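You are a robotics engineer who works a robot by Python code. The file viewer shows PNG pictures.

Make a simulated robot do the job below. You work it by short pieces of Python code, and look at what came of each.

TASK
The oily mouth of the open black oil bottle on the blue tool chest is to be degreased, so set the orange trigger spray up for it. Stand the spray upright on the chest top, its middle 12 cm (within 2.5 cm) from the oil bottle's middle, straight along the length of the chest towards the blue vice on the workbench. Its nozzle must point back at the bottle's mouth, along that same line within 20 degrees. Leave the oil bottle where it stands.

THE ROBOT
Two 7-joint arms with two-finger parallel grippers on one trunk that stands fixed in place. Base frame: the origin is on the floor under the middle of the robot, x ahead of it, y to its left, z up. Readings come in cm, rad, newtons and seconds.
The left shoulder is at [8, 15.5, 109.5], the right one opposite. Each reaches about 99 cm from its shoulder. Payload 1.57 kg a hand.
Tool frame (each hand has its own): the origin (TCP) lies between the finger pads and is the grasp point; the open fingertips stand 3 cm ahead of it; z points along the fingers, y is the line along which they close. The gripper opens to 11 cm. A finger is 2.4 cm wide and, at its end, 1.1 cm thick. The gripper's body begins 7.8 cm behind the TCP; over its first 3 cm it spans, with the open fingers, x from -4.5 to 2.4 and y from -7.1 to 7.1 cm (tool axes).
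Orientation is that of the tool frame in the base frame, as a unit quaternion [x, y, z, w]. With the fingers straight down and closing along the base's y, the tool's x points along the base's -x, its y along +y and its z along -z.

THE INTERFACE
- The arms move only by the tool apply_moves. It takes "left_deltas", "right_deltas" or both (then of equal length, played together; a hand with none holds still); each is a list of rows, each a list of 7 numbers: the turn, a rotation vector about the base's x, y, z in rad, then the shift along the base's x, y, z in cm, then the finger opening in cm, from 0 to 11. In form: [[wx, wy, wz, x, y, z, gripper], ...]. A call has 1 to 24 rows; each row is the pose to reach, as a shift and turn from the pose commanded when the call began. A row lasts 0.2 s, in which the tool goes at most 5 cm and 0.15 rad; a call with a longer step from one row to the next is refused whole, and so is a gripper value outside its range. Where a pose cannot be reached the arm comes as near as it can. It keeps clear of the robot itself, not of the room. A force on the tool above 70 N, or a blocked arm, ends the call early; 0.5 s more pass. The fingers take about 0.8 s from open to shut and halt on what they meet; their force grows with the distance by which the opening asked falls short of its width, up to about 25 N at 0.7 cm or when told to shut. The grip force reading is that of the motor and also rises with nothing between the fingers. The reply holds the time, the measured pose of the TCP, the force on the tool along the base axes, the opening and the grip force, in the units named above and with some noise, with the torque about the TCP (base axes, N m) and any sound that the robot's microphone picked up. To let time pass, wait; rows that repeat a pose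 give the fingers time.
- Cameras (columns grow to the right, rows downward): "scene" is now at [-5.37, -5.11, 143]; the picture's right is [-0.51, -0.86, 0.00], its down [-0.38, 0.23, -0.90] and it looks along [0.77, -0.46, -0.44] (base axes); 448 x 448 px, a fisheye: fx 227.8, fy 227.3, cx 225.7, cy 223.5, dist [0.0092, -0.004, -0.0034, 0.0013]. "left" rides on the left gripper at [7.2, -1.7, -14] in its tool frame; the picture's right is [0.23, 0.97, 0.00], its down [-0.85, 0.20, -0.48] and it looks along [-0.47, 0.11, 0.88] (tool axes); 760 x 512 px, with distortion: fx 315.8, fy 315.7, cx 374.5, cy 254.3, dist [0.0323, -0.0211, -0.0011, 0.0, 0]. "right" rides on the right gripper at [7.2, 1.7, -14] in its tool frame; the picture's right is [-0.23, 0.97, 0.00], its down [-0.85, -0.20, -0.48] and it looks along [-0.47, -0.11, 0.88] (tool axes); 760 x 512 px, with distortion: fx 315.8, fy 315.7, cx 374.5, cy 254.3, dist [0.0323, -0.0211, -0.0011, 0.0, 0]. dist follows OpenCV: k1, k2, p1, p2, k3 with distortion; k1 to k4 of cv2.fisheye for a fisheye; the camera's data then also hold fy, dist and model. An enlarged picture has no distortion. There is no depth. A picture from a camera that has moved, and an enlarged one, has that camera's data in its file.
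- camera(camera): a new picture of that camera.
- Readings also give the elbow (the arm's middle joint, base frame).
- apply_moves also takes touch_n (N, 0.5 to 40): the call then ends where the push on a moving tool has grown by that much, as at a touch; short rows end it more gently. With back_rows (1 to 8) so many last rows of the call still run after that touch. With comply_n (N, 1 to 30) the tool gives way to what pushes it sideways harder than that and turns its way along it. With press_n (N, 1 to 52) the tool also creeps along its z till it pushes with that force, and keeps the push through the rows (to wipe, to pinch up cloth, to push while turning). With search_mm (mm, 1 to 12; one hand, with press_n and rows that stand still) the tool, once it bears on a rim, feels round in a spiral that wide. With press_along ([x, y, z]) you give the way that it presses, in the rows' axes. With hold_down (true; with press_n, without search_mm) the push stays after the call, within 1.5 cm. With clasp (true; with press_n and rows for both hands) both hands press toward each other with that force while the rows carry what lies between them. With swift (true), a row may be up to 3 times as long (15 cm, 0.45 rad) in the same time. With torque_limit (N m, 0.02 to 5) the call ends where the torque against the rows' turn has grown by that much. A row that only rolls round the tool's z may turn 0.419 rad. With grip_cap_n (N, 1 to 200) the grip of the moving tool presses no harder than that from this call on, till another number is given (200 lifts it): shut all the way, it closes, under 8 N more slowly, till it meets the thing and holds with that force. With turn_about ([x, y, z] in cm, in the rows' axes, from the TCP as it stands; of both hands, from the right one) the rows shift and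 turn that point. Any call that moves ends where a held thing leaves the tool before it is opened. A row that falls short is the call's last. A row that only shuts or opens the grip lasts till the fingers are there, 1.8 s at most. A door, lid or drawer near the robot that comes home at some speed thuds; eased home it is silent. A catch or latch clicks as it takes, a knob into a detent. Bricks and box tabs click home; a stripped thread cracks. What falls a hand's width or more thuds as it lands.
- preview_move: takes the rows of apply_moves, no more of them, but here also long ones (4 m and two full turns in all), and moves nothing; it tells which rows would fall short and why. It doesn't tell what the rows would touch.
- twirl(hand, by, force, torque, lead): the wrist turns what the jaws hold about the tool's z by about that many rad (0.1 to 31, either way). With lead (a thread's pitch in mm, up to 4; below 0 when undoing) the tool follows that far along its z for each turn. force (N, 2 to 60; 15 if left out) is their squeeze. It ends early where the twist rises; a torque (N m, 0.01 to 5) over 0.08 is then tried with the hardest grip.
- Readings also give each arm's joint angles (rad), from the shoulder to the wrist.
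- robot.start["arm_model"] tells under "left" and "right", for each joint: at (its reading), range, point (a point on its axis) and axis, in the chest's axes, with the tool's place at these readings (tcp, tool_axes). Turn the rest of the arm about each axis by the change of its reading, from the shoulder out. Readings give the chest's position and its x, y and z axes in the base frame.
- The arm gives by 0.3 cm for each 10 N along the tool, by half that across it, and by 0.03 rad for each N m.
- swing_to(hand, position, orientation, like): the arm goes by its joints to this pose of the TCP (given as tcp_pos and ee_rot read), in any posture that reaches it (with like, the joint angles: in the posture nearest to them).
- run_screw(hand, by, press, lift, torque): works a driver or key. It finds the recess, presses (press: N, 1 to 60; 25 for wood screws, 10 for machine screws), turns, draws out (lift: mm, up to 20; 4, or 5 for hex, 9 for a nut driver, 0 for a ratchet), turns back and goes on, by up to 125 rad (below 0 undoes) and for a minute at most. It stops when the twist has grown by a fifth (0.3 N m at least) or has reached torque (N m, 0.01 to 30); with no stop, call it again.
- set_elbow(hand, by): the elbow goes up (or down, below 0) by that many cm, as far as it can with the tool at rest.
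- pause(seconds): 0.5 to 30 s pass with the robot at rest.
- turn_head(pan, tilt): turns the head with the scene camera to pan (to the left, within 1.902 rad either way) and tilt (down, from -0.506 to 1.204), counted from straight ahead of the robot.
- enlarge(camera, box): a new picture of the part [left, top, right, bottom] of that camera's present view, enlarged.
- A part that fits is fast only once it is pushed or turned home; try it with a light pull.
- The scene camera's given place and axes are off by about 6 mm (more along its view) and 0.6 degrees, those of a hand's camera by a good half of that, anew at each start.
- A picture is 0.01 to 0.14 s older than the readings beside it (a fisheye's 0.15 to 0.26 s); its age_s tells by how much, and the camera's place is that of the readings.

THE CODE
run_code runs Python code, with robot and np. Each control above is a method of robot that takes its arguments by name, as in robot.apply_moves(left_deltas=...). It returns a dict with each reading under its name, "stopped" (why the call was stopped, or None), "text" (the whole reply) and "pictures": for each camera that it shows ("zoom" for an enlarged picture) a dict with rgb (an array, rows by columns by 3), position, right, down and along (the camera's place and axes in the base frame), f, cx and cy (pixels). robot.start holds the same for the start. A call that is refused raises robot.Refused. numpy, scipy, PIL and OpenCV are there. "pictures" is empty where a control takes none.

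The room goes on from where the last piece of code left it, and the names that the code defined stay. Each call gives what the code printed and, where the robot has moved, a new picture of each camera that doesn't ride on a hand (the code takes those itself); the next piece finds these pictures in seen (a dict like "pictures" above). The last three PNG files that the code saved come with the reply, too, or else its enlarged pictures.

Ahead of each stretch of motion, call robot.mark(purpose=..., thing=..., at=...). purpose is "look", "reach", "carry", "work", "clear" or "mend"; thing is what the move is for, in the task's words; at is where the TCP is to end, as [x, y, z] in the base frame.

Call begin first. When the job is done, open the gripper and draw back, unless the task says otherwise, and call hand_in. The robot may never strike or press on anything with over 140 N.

Request:
begin()

```text
The code runs in /workdir/runs/start0.
clock: 0.0
left_tcp_pos: [50.68, -7.92, 125.35]
left_ee_rot: [0.0, 1.0, 0.0, -0.001]
left_force: [0.5, -0.2, -0.2]
left_torque: [-0.03, 0.0, 0.02]
left_grip_width: 10.99
left_gripper_force: 0.0
left_joint angles: [-0.583, 0.339, 0.035, 1.33, -0.143, 1.566, 0.623]
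left_elbow: [21.98, 12.1, 146.13]
right_tcp_pos: [29.34, -42.09, 126.23]
right_ee_rot: [0.0, 1.0, 0.0, -0.001]
right_force: [0.5, -0.4, -1.1]
right_torque: [0.0, -0.02, -0.02]
right_grip_width: 11.0
right_gripper_force: 0.0
right_joint angles: [0.387, -0.257, -0.271, 1.756, -0.194, 1.536, -0.654]
right_elbow: [1.81, -20.31, 148.16]
chest position: [8.21, -0.18, 109.46]
chest axes: [[1.0, 0.0, -0.0022], [0.0, 1.0, 0.0009], [0.0022, -0.0009, 1.0]]
head pan, tilt: [-0.539, 0.459]
at 0 s; pictures: scene
```

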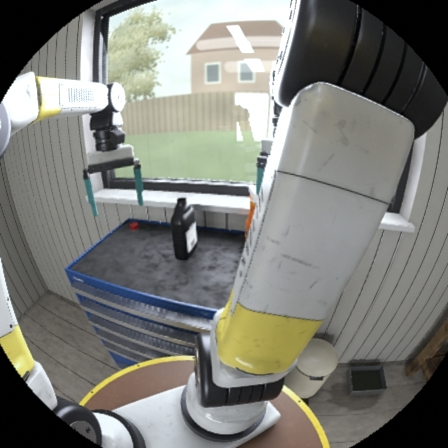

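```python
from PIL import Image
import cv2
print(robot.start.keys())
print(robot.start['arm_model'])
P={}
for c in ['left','right','scene']:
    r=robot.camera(camera=c)
    p=r['pictures'][c]; P[c]=p
    print(c,{k:v for k,v in p.items() if k!='rgb'})
    im=Image.fromarray(p['rgb'])
    im=im.resize((im.width*2,im.height*2),Image.LANCZOS)
    im.save(c+'.png')
```

```text
dict_keys(['stopped', 'text', 'clock', 'left_tcp_pos', 'left_ee_rot', 'left_force', 'left_torque', 'left_grip_width', 'left_gripper_force', 'left_joint angles', 'left_elbow', 'right_tcp_pos', 'right_ee_rot', 'right_force', 'right_torque', 'right_grip_width', 'right_gripper_force', 'right_joint angles', 'right_elbow', 'chest position', 'chest axes', 'head pan, tilt', 'pictures', 'arm_model'])
{'left': {'at': [-0.58364, 0.33877, 0.03438, 1.32994, -0.14242, 1.56539, 0.62378], 'range': [[-2.25147, 2.25147], [-1.46608, 2.05949], [-2.56563, 2.56563], [0.03491, 2.56563], [-2.86234, 2.86234], [-2.00713, 2.00713], [-3.00197, 3.00197]], 'point': [[-0.2, 13.2, -14.79], [-0.24, 15.6, 0.02], [3.0, 15.25, 11.32], [13.52, 12.15, 36.78], [22.87, 6.08, 40.57], [42.07, -7.73, 40.52], [42.09, -7.74, 33.52]], 'axis': [[-0.0021, 0.1602, 0.9871], [0.5513, 0.8237, -0.1325], [-0.2752, 0.0296, -0.9609], [0.5781, 0.8038, -0.1408], [-0.8116, 0.5841, 0.0022], [0.5841, 0.8117, 0.0011], [-0.0033, 0.001, 1.0]], 'slides': [False, False, False, False, False, False, False], 'tcp': [42.15, -7.76, 16.22], 'tool_axes': [[-1.0, 0.0, -0.0033], [0.0, 1.0, -0.001], [0.0033, -0.001, -1.0]]}, 'right': {'at': [0.38711, -0.25709, -0.27, 1.75545, -0.19426, 1.53572, -0.65467], 'range': [[-2.25147, 2.25147], [-1.46608, 2.05949], [-2.56563, 2.56563], [0.03491, 2.56563], [-2.86234, 2.86234], [-2.00713, 2.00713], [-3.00197, 3.00197]], 'point': [[-0.2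, -13.02, -14.77], [-0.24, -15.4, 0.04], [-3.03, -16.09, 11.45], [-6.62, -20.12, 38.64], [1.85, -27.56, 42.07], [20.6, -41.96, 41.31], [20.62, -41.96, 34.31]], 'axis': [[0.0021, 0.1584, -0.9874], [0.3772, 0.9143, 0.1475], [-0.2375, -0.0584, 0.9696], [0.6023, 0.7743, 0.1942], [0.7928, -0.6087, -0.0319], [0.609, 0.7931, 0.0013], [0.0033, -0.0009, -1.0]], 'slides': [False, False, False, False, False, False, False], 'tcp': [20.68, -41.98, 17.01], 'tool_axes': [[-1.0, 0.0001, -0.0033], [0.0001, 1.0, -0.0009], [0.0033, -0.0009, -1.0]]}}
left {'position': array([ 43.48,  -9.7 , 139.49]), 'right': array([-2.272e-01,  9.739e-01, -5.000e-04]), 'down': array([0.8555, 0.1998, 0.4778]), 'along': array([ 0.4654,  0.1081, -0.8785]), 'f': 315.8, 'cx': 374.5, 'cy': 254.3, 'fy': 315.7, 'dist': array([ 0.0323, -0.0211, -0.0011,  0.    ,  0.    ]), 'model': 'radial', 'age_s': 0.045}
right {'position': array([ 22.13, -40.59, 140.35]), 'right': array([2.276e-01, 9.737e-01, 3.000e-04]), 'down': array([ 0.8549, -0.2   ,  0.4788]), 'along': array([ 0.4663, -0.1087, -0.8779]), 'f': 315.8, 'cx': 374.5, 'cy': 254.3, 'fy': 315.7, 'dist': array([ 0.0323, -0.0211, -0.0011,  0.    ,  0.    ]), 'model': 'radial', 'age_s': 0.024}
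scene {'position': array([ -5.37,  -5.11, 143.  ]), 'right': array([-5.133e-01, -8.582e-01,  3.000e-04]), 'down': array([-0.3817,  0.228 , -0.8957]), 'along': array([ 0.7686, -0.4599, -0.4446]), 'f': 227.8, 'cx': 225.7, 'cy': 223.5, 'fy': 227.3, 'dist': array([ 0.0092, -0.004 , -0.0034,  0.0013]), 'model': 'fisheye', 'age_s': 0.195}
at 0 s; pictures: left.png, right.png, scene.png
```

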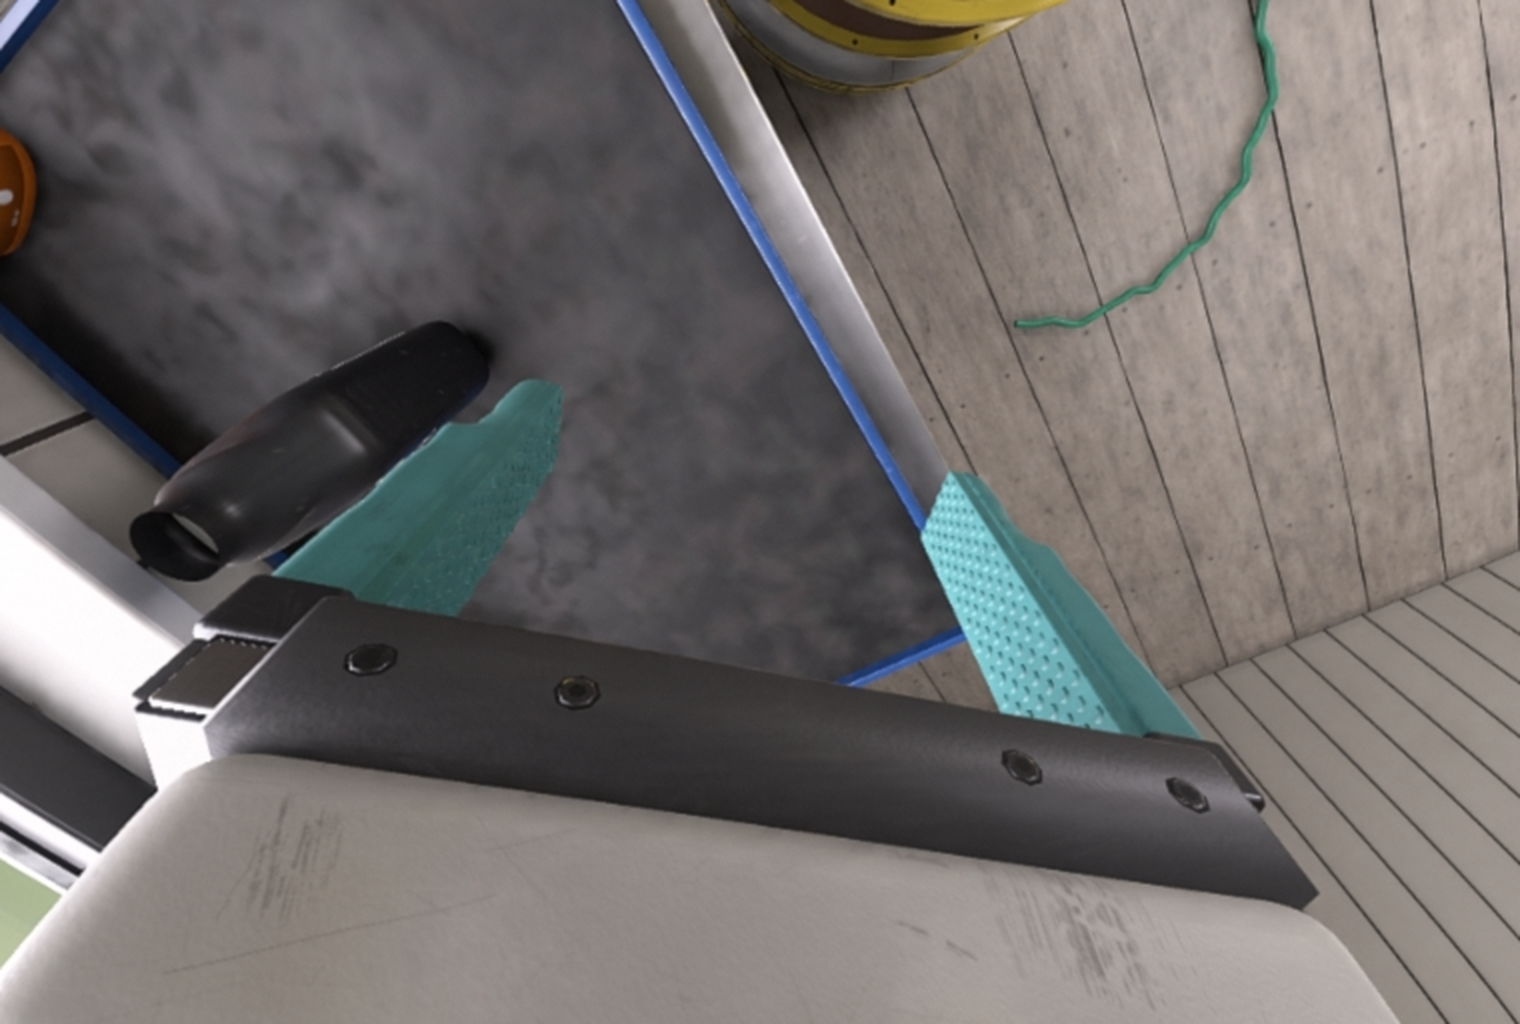

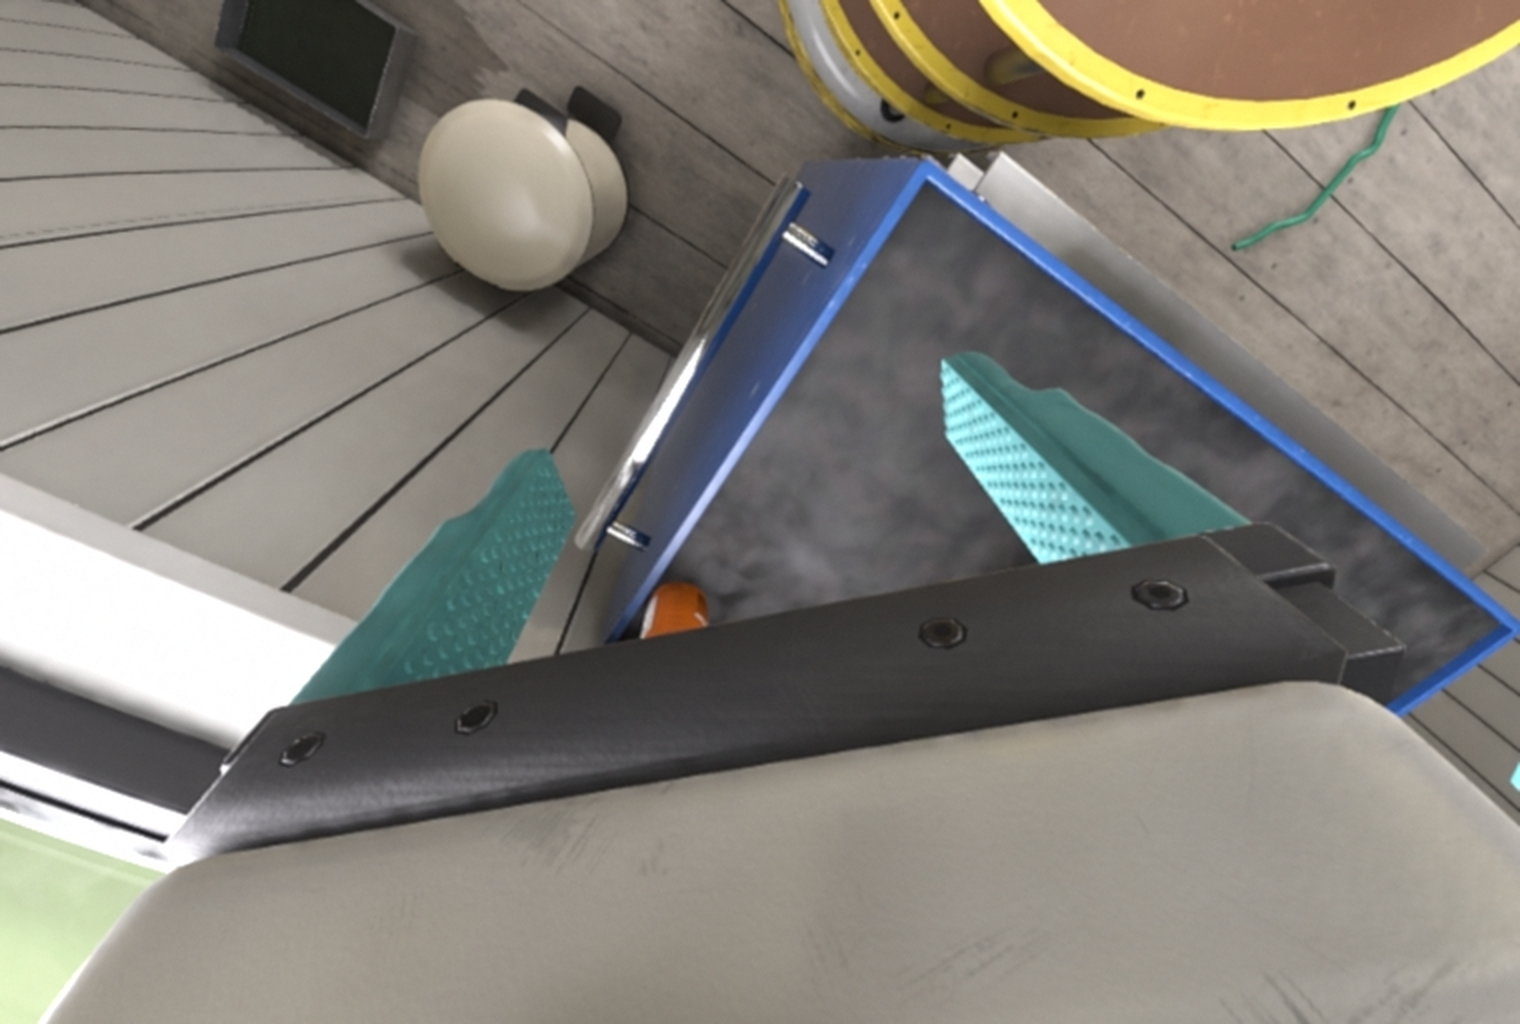

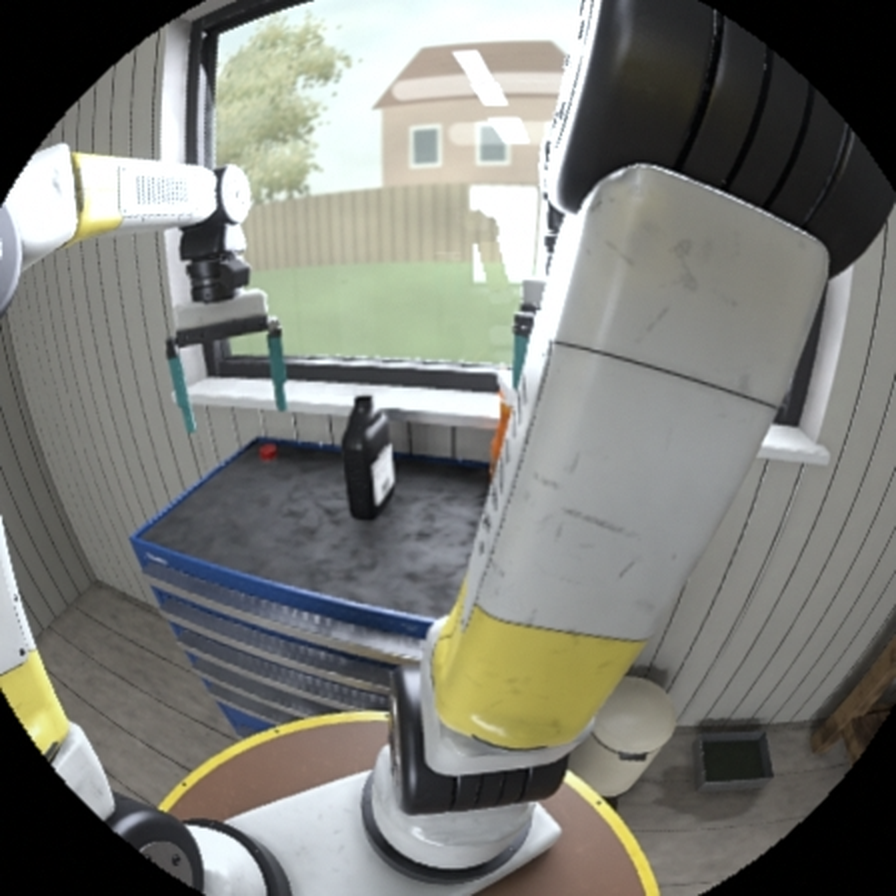

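```python
from scipy.spatial.transform import Rotation as Rot
np.set_printoptions(precision=3,suppress=True)
def ray(p,u,v):
    K=np.array([[p['f'],0,p['cx']],[0,p.get('fy',p['f']),p['cy']],[0,0,1]],float)
    pt=np.array([[[u,v]]],float)
    if p.get('model')=='fisheye':
        x=(u-p['cx'])/p['f']; y=(v-p['cy'])/p['fy']; td=np.hypot(x,y); t=td; k=p['dist']
        for _ in range(30): t=td/(1+k[0]*t**2+k[1]*t**4+k[2]*t**6+k[3]*t**8)
        d=np.array([np.sin(t)*x/td,np.sin(t)*y/td,np.cos(t)])
    elif p.get('dist') is not None:
        q=cv2.undistortPoints(pt,K,np.array(p['dist'],float))[0,0]; d=np.array([q[0],q[1],1])
    else: d=np.array([(u-p['cx'])/p['f'],(v-p['cy'])/p.get('fy',p['f']),1])
    w=d[0]*np.array(p['right'])+d[1]*np.array(p['down'])+d[2]*np.array(p['along'])
    return np.array(p['position'],float),w/np.linalg.norm(w)
def proj(p,X):
    X=np.atleast_2d(X)-p['position']
    c=np.stack([X@p['right'],X@p['down'],X@p['along']],1)
    if p.get('model')=='fisheye':
        r=np.hypot(c[:,0],c[:,1]); t=np.arctan2(r,c[:,2]); k=p['dist']
        td=t*(1+k[0]*t**2+k[1]*t**4+k[2]*t**6+k[3]*t**8)
        x=td*c[:,0]/r; y=td*c[:,1]/r
    else:
        x=c[:,0]/c[:,2]; y=c[:,1]/c[:,2]
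        if p.get('dist') is not None:
            k1,k2,p1,p2,k3=p['dist']; r2=x*x+y*y; s=1+k1*r2+k2*r2**2+k3*r2**3
            x,y=x*s+2*p1*x*y+p2*(r2+2*x*x),y*s+p1*(r2+2*y*y)+2*p2*x*y
    return np.stack([p['f']*x+p['cx'],p.get('fy',p['f'])*y+p['cy']],1)
def onz(p,u,v,z):
    o,d=ray(p,u,v); return o+d*(z-o[2])/d[2]
def tri(*rs):
    A=np.zeros((3,3));b=np.zeros(3)
    for o,d in rs:
        M=np.eye(3)-np.outer(d,d);A+=M;b+=M@o
    X=np.linalg.solve(A,b)
    return X,[float(np.linalg.norm(np.cross(X-o,d))) for o,d in rs]
P0=dict(P)
# front-left corner
print(tri(ray(P['right'],1520/2,630/2),ray(P['scene'],131/2,540/2)))
print('mouth',tri(ray(P['left'],175/2,546/2),ray(P['scene'],364/2,399/2)))
robot.mark(purpose='look',thing='blue vice on the workbench',at=robot.start['right_tcp_pos'])
r=robot.turn_head(pan=-1.8,tilt=0.4)
print(r['text'])
p=robot.camera(camera='scene')['pictures']['scene']; S1=p
Image.fromarray(p['rgb']).resize((1120,1120),Image.LANCZOS).save('s1.png')
```

```text
(array([73.92 , 18.707, 95.549]), [0.1221674440627484, 0.12216744406275294])
mouth (array([ 62.02 , -28.862, 117.397]), [0.3405871031976015, 0.34058710319762264])
clock: 1.8
left_tcp_pos: [50.69, -7.94, 125.31]
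left_ee_rot: [0.0, 1.0, 0.0, -0.001]
left_force: [0.0, 0.6, -0.7]
left_torque: [0.01, -0.02, 0.0]
left_grip_width: 10.99
left_gripper_force: 0.1
left_joint angles: [-0.583, 0.34, 0.035, 1.33, -0.143, 1.566, 0.623]
left_elbow: [22.03, 12.15, 146.15]
right_tcp_pos: [29.3, -42.1, 126.25]
right_ee_rot: [0.0, 1.0, 0.001, -0.001]
right_force: [0.1, -0.3, -0.6]
right_torque: [0.02, 0.02, -0.02]
right_grip_width: 11.0
right_gripper_force: 0.0
right_joint angles: [0.387, -0.257, -0.271, 1.754, -0.194, 1.538, -0.656]
right_elbow: [1.81, -20.31, 148.16]
chest position: [8.2, -0.18, 109.46]
chest axes: [[1.0, 0.0, -0.0021], [0.0, 1.0, 0.0009], [0.0021, -0.0009, 1.0]]
head pan, tilt: [-1.798, 0.398]
at 2 s; pictures: scene, s1.png
```

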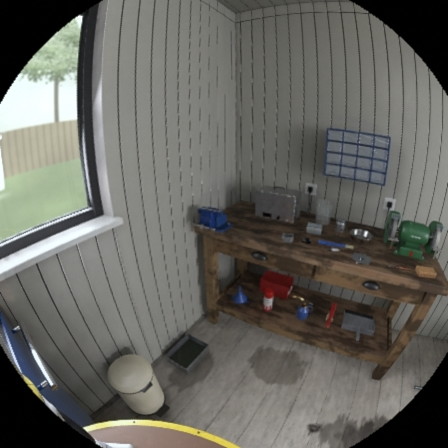

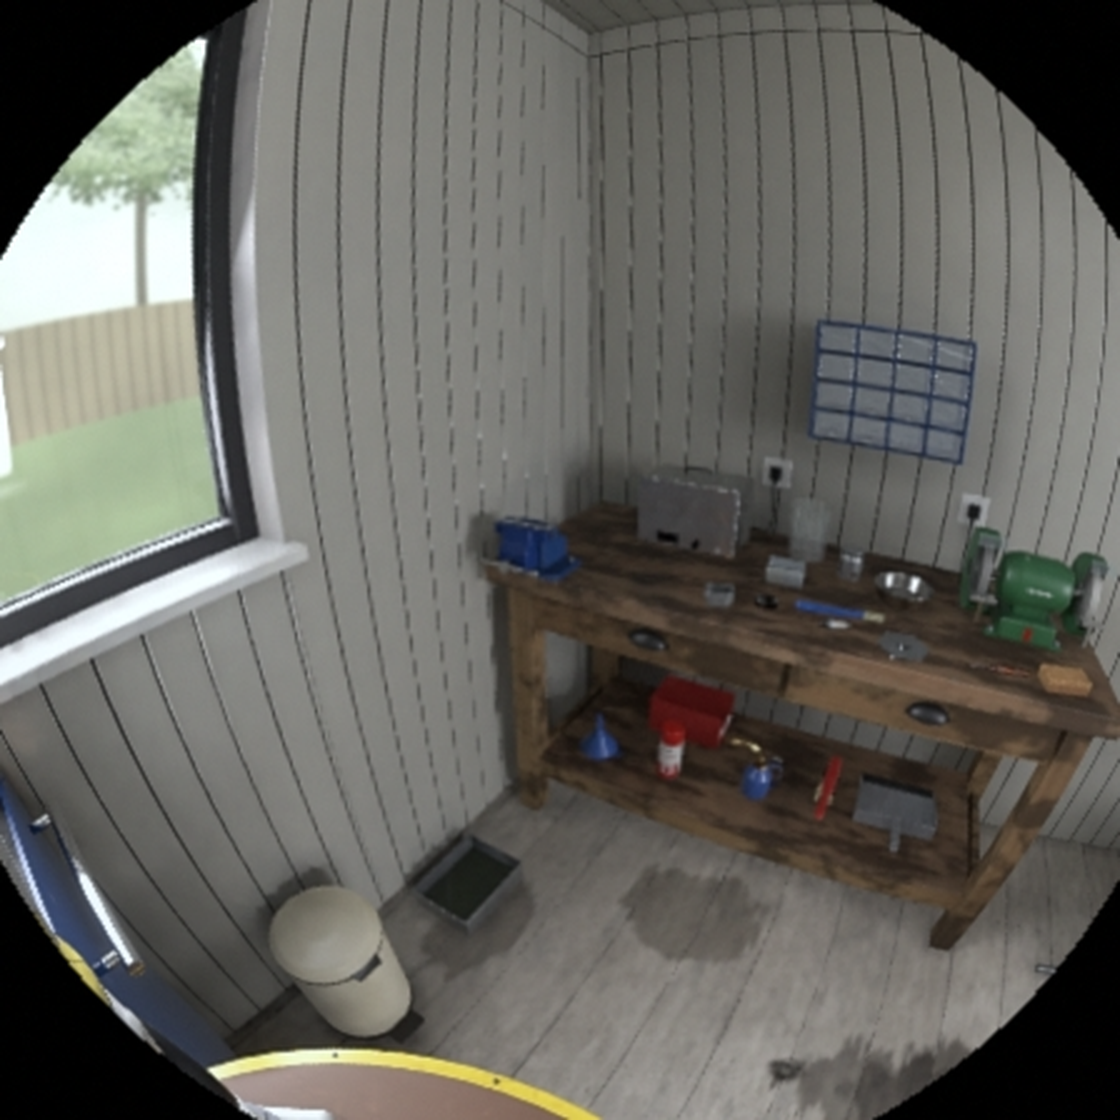

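```python
print({k:v for k,v in S1.items() if k!='rgb'})
print('vice',onz(S1,212,220,98))
zt=95.5
R=P0['right'];L=P0['left'];S=P0['scene']
for n,(p,u,v) in dict(FR=(R,927,160),FL=(R,1520,628),BR=(R,606,640),Lf1=(L,632,0),Lf2=(L,925,515),sFL=(S,131,540),sBL=(S,260,437),sB=(S,488,463),Lb1=(L,0,310),Lb2=(L,180,462),Ll1=(L,845,686),Ll2=(L,963,638)).items():
    print(n,onz(p,u/2,v/2,zt))
print('spray base',onz(R,680/2,590/2,94.5),onz(L,35/2,190/2,94.5))
o,d=ray(S,503/2,372/2);print(o,d)
```

```text
{'position': array([-15.91,  -9.68, 143.6 ]), 'right': array([-0.974,  0.225,  0.002]), 'down': array([ 0.086,  0.379, -0.921]), 'along': array([-0.209, -0.898, -0.388]), 'f': 227.8, 'cx': 225.7, 'cy': 223.5, 'fy': 227.3, 'dist': array([ 0.009, -0.004, -0.003,  0.001]), 'model': 'fisheye', 'age_s': 0.174}
vice [ -34.34  -121.418   98.   ]
FR [ 24.609 -29.878  95.5  ]
FL [73.895 18.862 95.5  ]
BR [ 56.262 -61.915  95.5  ]
Lf1 [ 37.459 -17.69   95.5  ]
Lf2 [64.17   9.476 95.5  ]
sFL [73.773 18.647 95.5  ]
sBL [107.432 -14.35   95.5  ]
sB [ 65.833 -57.078  95.5  ]
Lb1 [ 63.487 -57.122  95.5  ]
Lb2 [ 72.692 -46.958  95.5  ]
Ll1 [83.111  8.72  95.5  ]
Ll2 [75.216 17.196 95.5  ]
spray base [ 53.116 -54.115  94.5  ] [ 55.24  -53.641  94.5  ]
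[ -5.37  -5.11 143.  ] [ 0.758 -0.585 -0.289]
at 2 s; pictures: none, as the robot has not moved
```

```python
robot.mark(purpose='look',thing='orange trigger spray',at=robot.start['right_tcp_pos'])
r=robot.turn_head(pan=-0.15,tilt=0.45)
S2=robot.camera(camera='scene')['pictures']['scene']
print({k:v for k,v in S2.items() if k!='rgb'})
c=proj(S2,[56,-56,107])[0];print(c)
Z2=robot.enlarge(camera='scene',box=[int(c[0]-45),int(c[1]-45),int(c[0]+45),int(c[1]+45)])['pictures']['zoom']
print({k:v for k,v in Z2.items() if k!='rgb'},Z2['rgb'].shape)
Image.fromarray(Z2['rgb']).resize((896,896),Image.LANCZOS).save('z2.png')
c=proj(S2,[61,-28,106])[0];print(c)
Z3=robot.enlarge(camera='scene',box=[int(c[0]-45),int(c[1]-45),int(c[0]+45),int(c[1]+45)])['pictures']['zoom']
Image.fromarray(Z3['rgb']).resize((896,896),Image.LANCZOS).save('z3.png')
```

```text
{'position': array([ -4.08,  -1.59, 143.08]), 'right': array([-0.15 , -0.989, -0.001]), 'down': array([-0.432,  0.066, -0.9  ]), 'along': array([ 0.889, -0.135, -0.437]), 'f': 227.8, 'cx': 225.7, 'cy': 223.5, 'fy': 227.3, 'dist': array([ 0.009, -0.004, -0.003,  0.001]), 'model': 'fisheye', 'age_s': 0.18}
[346.544 231.389]
{'position': array([ -4.08,  -1.59, 143.08]), 'right': array([-0.15 , -0.989, -0.001]), 'down': array([-0.432,  0.066, -0.9  ]), 'along': array([ 0.889, -0.135, -0.437]), 'f': 799.1, 'cx': -274.1, 'cy': 190.1, 'age_s': 0.18} (448, 448, 3)
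[272.993 233.662]
at 4 s; pictures: scene, z2.png, z3.png
```

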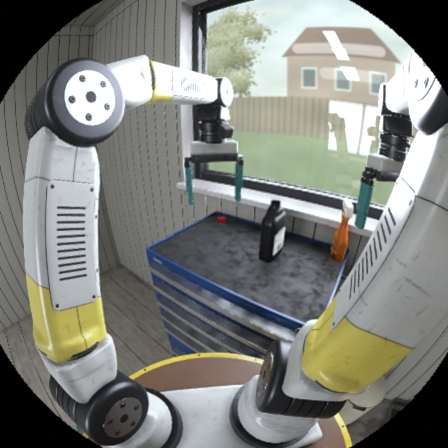

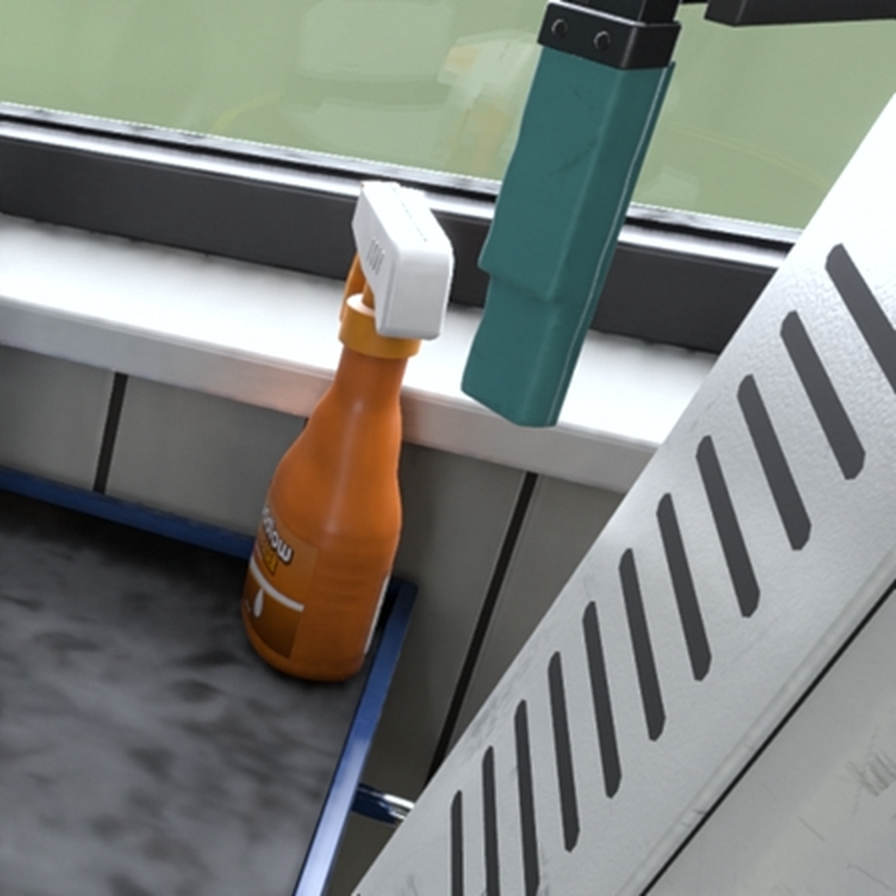

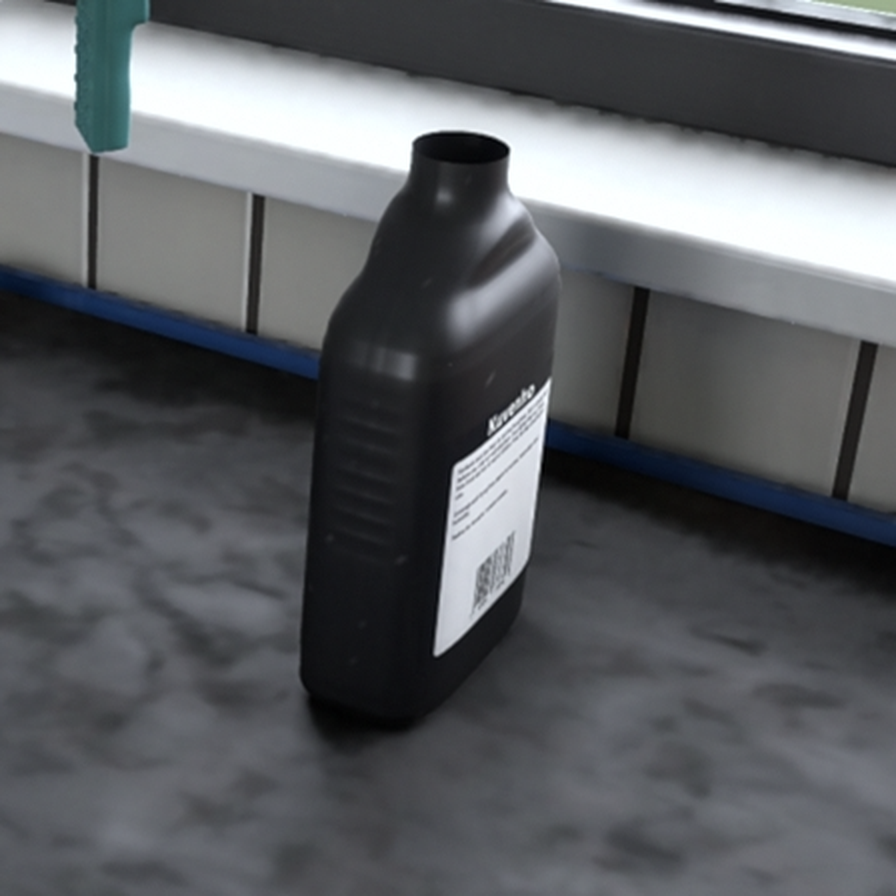

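```python
def zoom(cam,box,name,s=2):
    z=robot.enlarge(camera=cam,box=[int(b) for b in box])['pictures']['zoom']
    im=Image.fromarray(z['rgb']); im.resize((im.width*s,im.height*s),Image.LANCZOS).save(name)
    print(name,{k:v for k,v in z.items() if k!='rgb'},z['rgb'].shape)
    return z
Z4=zoom('scene',[328,192,366,230],'z4.png')
Z5=zoom('left',[40,130,270,310],'z5.png')
Z6=zoom('left',[0,30,120,160],'z6.png')
```

```text
z4.png {'position': array([ -4.08,  -1.59, 143.08]), 'right': array([-0.15 , -0.989, -0.001]), 'down': array([-0.432,  0.066, -0.9  ]), 'along': array([ 0.889, -0.135, -0.437]), 'f': 1671.2, 'cx': -771.8, 'cy': 330.1, 'age_s': 0.18} (448, 448, 3)
z5.png {'position': array([ 43.5 ,  -9.73, 139.46]), 'right': array([-0.227,  0.974,  0.001]), 'down': array([0.856, 0.199, 0.477]), 'along': array([ 0.465,  0.109, -0.879]), 'f': 901.9, 'cx': 1001.7, 'cy': 352.0, 'age_s': 0.03} (511, 760, 3)
z6.png {'position': array([ 43.5 ,  -9.73, 139.46]), 'right': array([-0.227,  0.974,  0.001]), 'down': array([0.856, 0.199, 0.477]), 'along': array([ 0.465,  0.109, -0.879]), 'f': 1198.0, 'cx': 1532.4, 'cy': 863.0, 'age_s': 0.03} (511, 760, 3)
at 4 s; pictures: z4.png, z5.png, z6.png
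```

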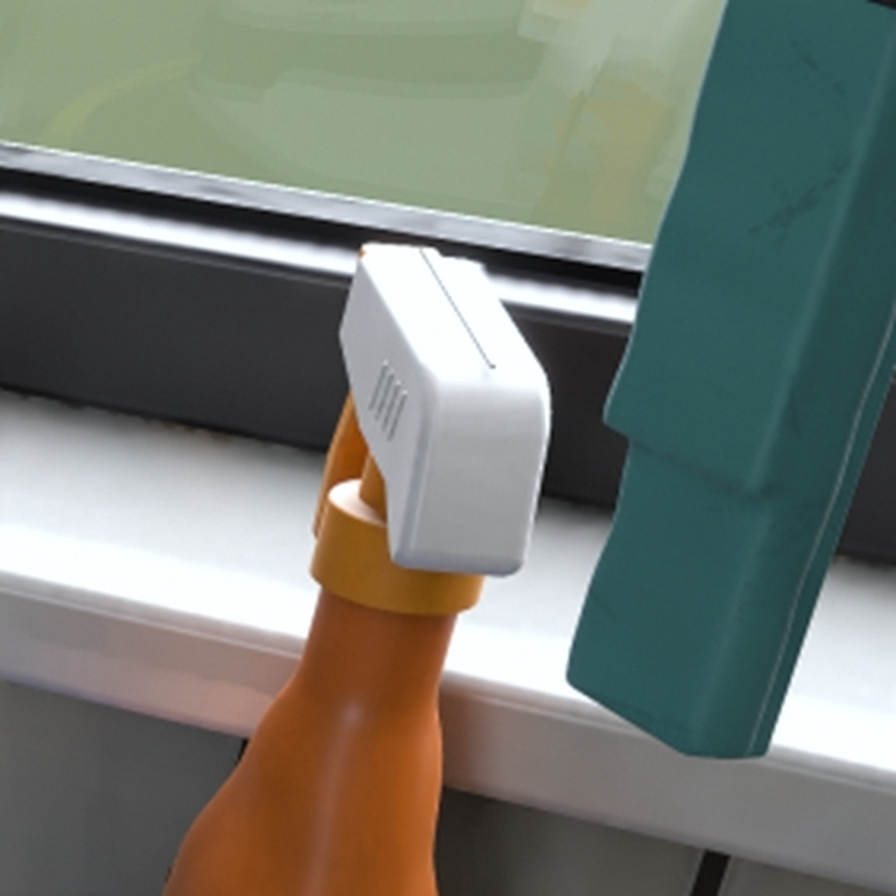

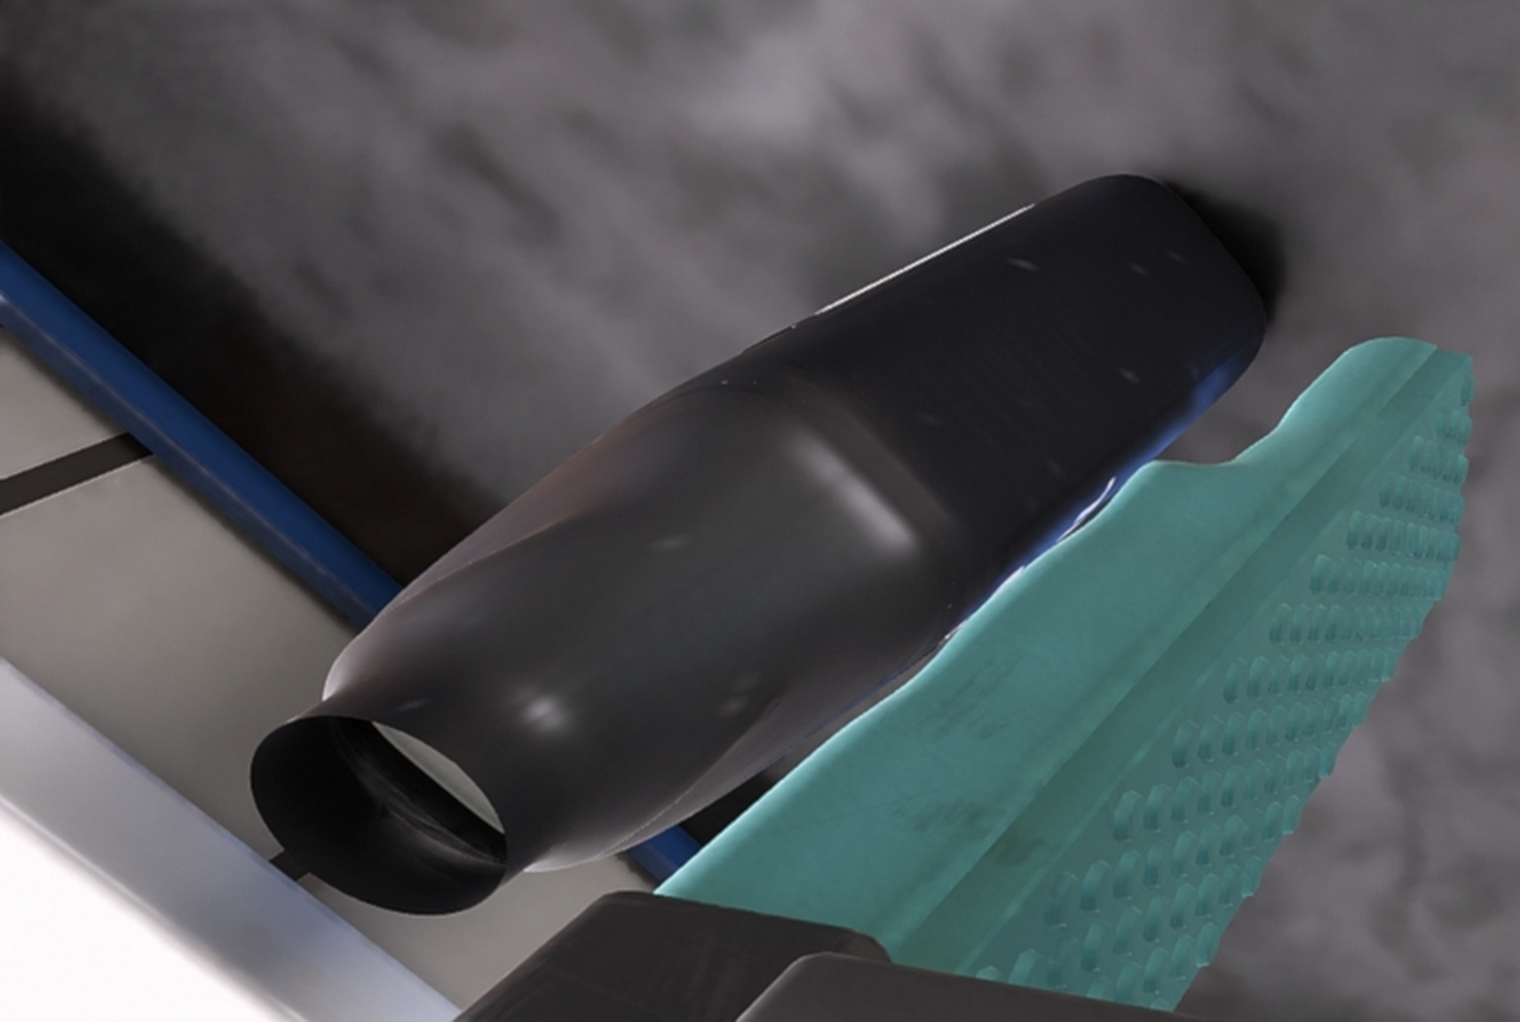

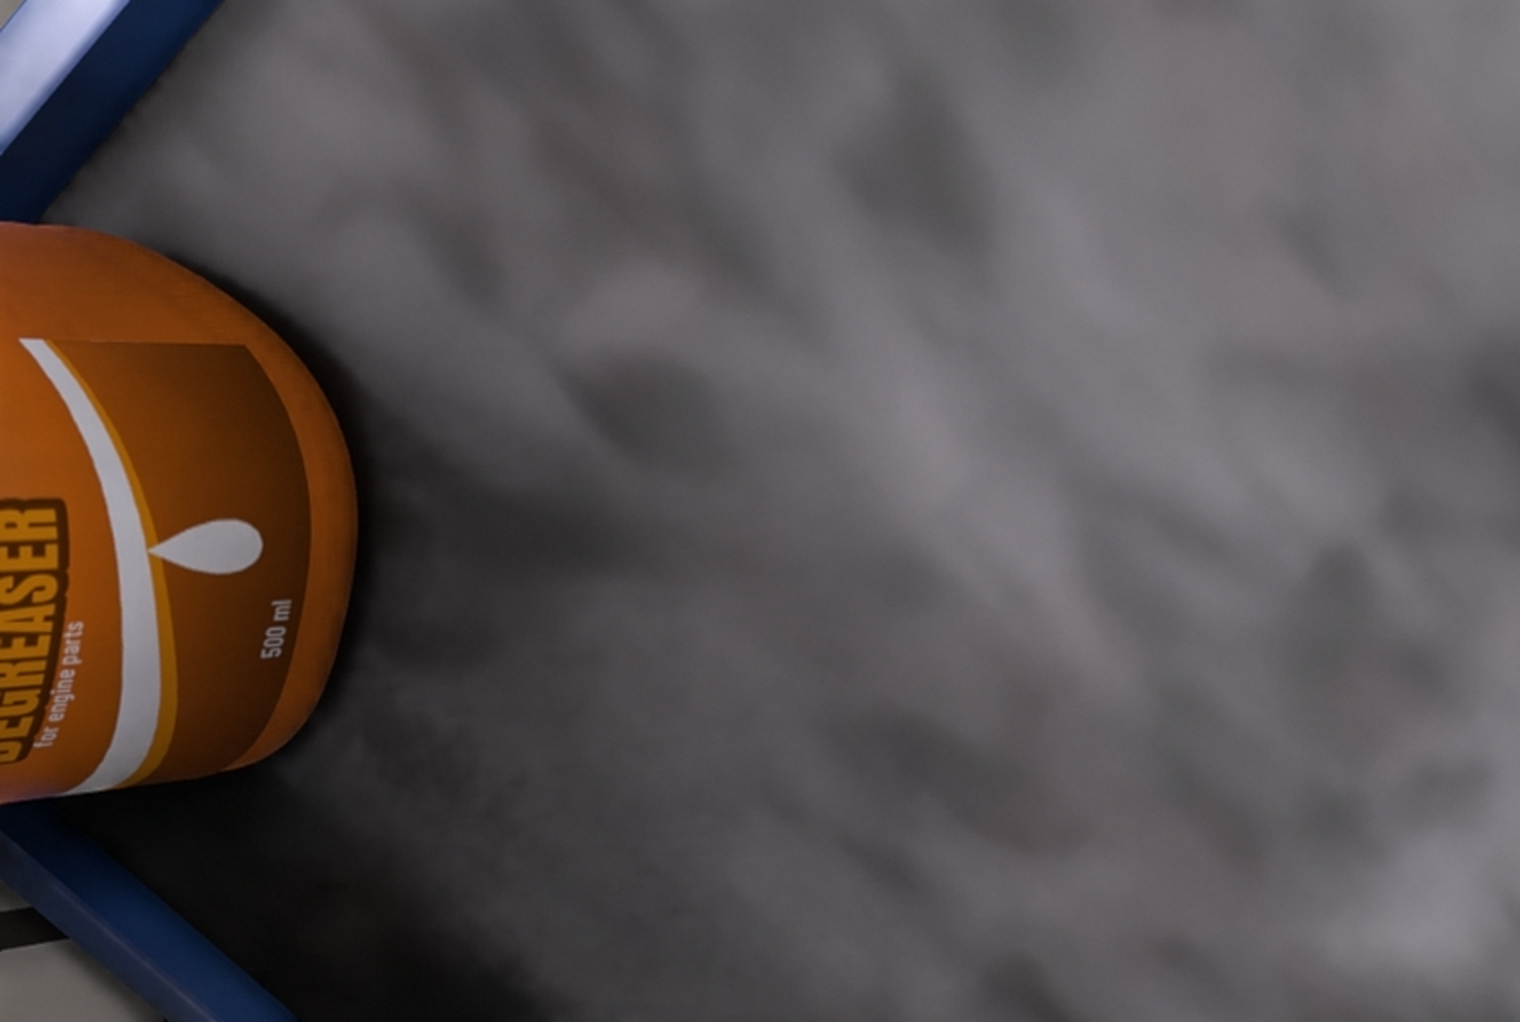

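```python
def r2(p,u,v,s=2): return ray(p,(u+.5)/s-.5,(v+.5)/s-.5)
def z2(p,u,v,z,s=2): return onz(p,(u+.5)/s-.5,(v+.5)/s-.5,z)
print('drop tip',tri(r2(Z6,150,550),r2(Z2,260,590)))
print('drop bot',tri(r2(Z6,262,545),r2(Z2,258,616)))
print('label corner',tri(r2(Z6,246,346),r2(Z2,289,658)))
print('band end',tri(r2(Z6,30,340),r2(Z2,303,609)))
print('mouth',tri(r2(Z5,380,815),r2(Z3,461,148)))
print('scratch',tri(r2(Z5,1020,263),r2(Z3,400,559)))
print('scratch2',tri(r2(Z5,1130,376),r2(Z3,329,539)))
print('oil label corner',tri(r2(Z5,1033,205),r2(Z3,434,657)))
for z in (94,94.5):
    print(z)
    for q in [(130,238),(250,305),(330,400),(357,520),(345,630),(300,730)]: print(' sprayL',z2(Z6,*q,z))
    for q in [(247,635),(275,670),(325,682),(358,672)]: print(' sprayS',z2(Z2,*q,z))
    for q in [(1170,187),(1262,300)]: print(' oilL',z2(Z5,*q,z))
    for q in [(315,703),(405,725),(430,715),(515,630)]: print(' oilS',z2(Z3,*q,z))
def atdist(p,u,v,D):
    o,d=r2(p,u,v); return o+d*D/np.hypot(d[0],d[1])
for D in (80,81,82):
    print(D,'collar',atdist(Z4,402,560,D),'neck',atdist(Z4,378,660,D))
for z in (118,119,120):
    print(z,z2(Z4,421,250,z),z2(Z4,493,367,z),z2(Z4,365,247,z),z2(Z4,430,380,z),z2(Z4,546,385,z))
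```

```text
drop tip (array([ 54.727, -50.493, 100.256]), [0.3869450398248107, 0.38694503982482165])
drop bot (array([ 54.76 , -50.707,  98.61 ]), [0.2764210990457778, 0.2764210990457717])
label corner (array([ 52.042, -50.68 ,  98.039]), [0.27259616945487497, 0.2725961694548904])
band end (array([ 52.055, -50.727, 100.848]), [0.3018297764741149, 0.3018297764741112])
mouth (array([ 61.847, -28.615, 117.63 ]), [0.3918518512452847, 0.3918518512452829])
scratch (array([ 56.993, -26.057, 103.96 ]), [0.42765266374046124, 0.4276526637404741])
scratch2 (array([ 58.962, -24.048, 103.768]), [0.40751944175606963, 0.4075194417560694])
oil label corner (array([ 57.36 , -27.903,  99.365]), [0.444214451686826, 0.4442144516868359])
94
 sprayL [ 51.663 -56.434  94.   ]
 sprayL [ 52.247 -54.846  94.   ]
 sprayL [ 53.44  -53.987  94.   ]
 sprayL [ 55.289 -54.081  94.   ]
 sprayL [ 57.198 -54.789  94.   ]
 sprayL [ 59.138 -56.041  94.   ]
 sprayS [ 59.054 -53.714  94.   ]
 sprayS [ 55.991 -53.3    94.   ]
 sprayS [ 54.677 -55.185  94.   ]
 sprayS [ 55.194 -57.387  94.   ]
 oilL [ 58.    -27.567  94.   ]
 oilL [ 60.378 -25.243  94.   ]
 oilS [ 62.303 -24.793  94.   ]
 oilS [ 60.352 -27.851  94.   ]
 oilS [ 60.839 -29.04   94.   ]
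 oilS [ 66.086 -34.599  94.   ]
94.5
 sprayL [ 51.573 -55.921  94.5  ]
 sprayL [ 52.151 -54.35   94.5  ]
 sprayL [ 53.331 -53.5    94.5  ]
 sprayL [ 55.159 -53.593  94.5  ]
 sprayL [ 57.048 -54.293  94.5  ]
 sprayL [ 58.966 -55.532  94.5  ]
 sprayS [ 58.411 -53.183  94.5  ]
 sprayS [ 55.379 -52.773  94.5  ]
 sprayS [ 54.079 -54.639  94.5  ]
 sprayS [ 54.59  -56.819  94.5  ]
 oilL [ 57.84  -27.371  94.5  ]
 oilL [ 60.192 -25.072  94.5  ]
 oilS [ 61.626 -24.557  94.5  ]
 oilS [ 59.696 -27.583  94.5  ]
 oilS [ 60.177 -28.761  94.5  ]
 oilS [ 65.372 -34.263  94.5  ]
80 collar [ 56.161 -54.231 112.79 ] neck [ 56.114 -54.284 110.351]
81 collar [ 56.914 -54.889 112.411] neck [ 56.866 -54.943 109.942]
82 collar [ 57.667 -55.547 112.032] neck [ 57.619 -55.602 109.533]
118 [ 61.558 -57.22  118.   ] [ 54.495 -53.653 118.   ] [ 61.946 -56.088 118.   ] [ 54.01 -51.84 118.  ] [ 53.386 -54.016 118.   ]
119 [ 58.941 -55.002 119.   ] [ 52.16  -51.578 119.   ] [ 59.314 -53.915 119.   ] [ 51.694 -49.836 119.   ] [ 51.095 -51.926 119.   ]
120 [ 56.324 -52.783 120.   ] [ 49.824 -49.502 120.   ] [ 56.681 -51.742 120.   ] [ 49.378 -47.833 120.   ] [ 48.803 -49.835 120.   ]
at 4 s; pictures: none, as the robot has not moved
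```

```python
cur=dict(p=np.array([29.32,-42.1,126.24]),yaw=0.0,g=11.0)
def rows_to(p,yaw,g,n):
    p=np.array(p,float); out=[]
    for i in range(1,n+1):
        t=i/n; s=t*t*(3-2*t)
        out.append([0,0,float((yaw-cur['yaw'])*s),*map(float,(p-cur['p'])*s),float(cur['g']+(g-cur['g'])*s)])
    return out
def row(p,yaw,g): return [0,0,float(yaw-cur['yaw']),*map(float,np.array(p)-cur['p']),g]
d=np.radians
print(robot.preview_move(right_deltas=[row([53.6,-52,126.2],d(-27),8),row([53.6,-52,117.5],d(-27),8),row([53.6,-52,121.5],d(-27),8),row([53.3,-37.1,121.5],d(45),8),row([53.3,-37.1,117.5],d(45),8),row([53.3,-37.1,128],d(45),8)])['text'])
```

```text
every row is in reach
at 4 s; pictures: scene
```

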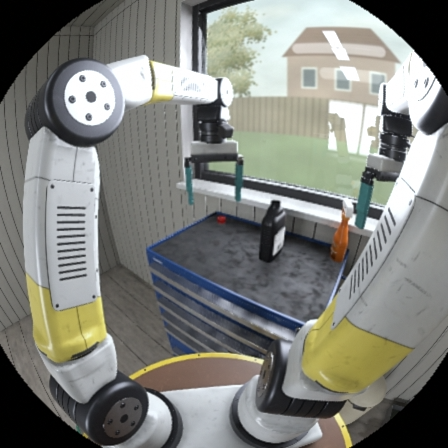

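```python
def go(p,yaw,g,n,**kw):
    r=robot.apply_moves(right_deltas=rows_to(p,yaw,g,n),**kw)
    cur.update(p=np.array(p,float),yaw=yaw,g=g)
    show(r); return r
def show(r): print({k:r[k] for k in r if k.startswith('right') or k in('stopped','clock') or 'sound' in k})
robot.mark(purpose='reach',thing='orange trigger spray',at=[53.3,-51.8,125.2])
r=go([53.3,-51.8,125.2],d(-27),8,11)
R1=robot.camera(camera='right')['pictures']['right']
Image.fromarray(R1['rgb']).resize((1520,1024),Image.LANCZOS).save('r1.png')
Z7=zoom('scene',[312,160,392,240],'z7.png')
```

```text
{'stopped': None, 'clock': 7.2, 'right_tcp_pos': [53.1, -51.86, 125.38], 'right_ee_rot': [0.235, 0.972, 0.0, 0.0], 'right_force': [0.8, 1.0, 0.7], 'right_torque': [0.01, 0.01, 0.0], 'right_grip_width': 8.08, 'right_gripper_force': 0.0, 'right_joint angles': [0.428, 0.457, -0.29, 0.887, 0.003, 1.709, -0.206], 'right_elbow': [26.22, -30.18, 141.1], "right joints allow a turn about the tool's z of": [3.491, -2.967]}
z7.png {'position': array([ -3.97,  -1.63, 143.09]), 'right': array([-0.15 , -0.989, -0.001]), 'down': array([-0.432,  0.066, -0.899]), 'along': array([ 0.889, -0.135, -0.437]), 'f': 855.7, 'cx': -340.8, 'cy': 336.5, 'age_s': 0.193} (448, 448, 3)
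at 7 s; pictures: scene, r1.png, z7.png
```

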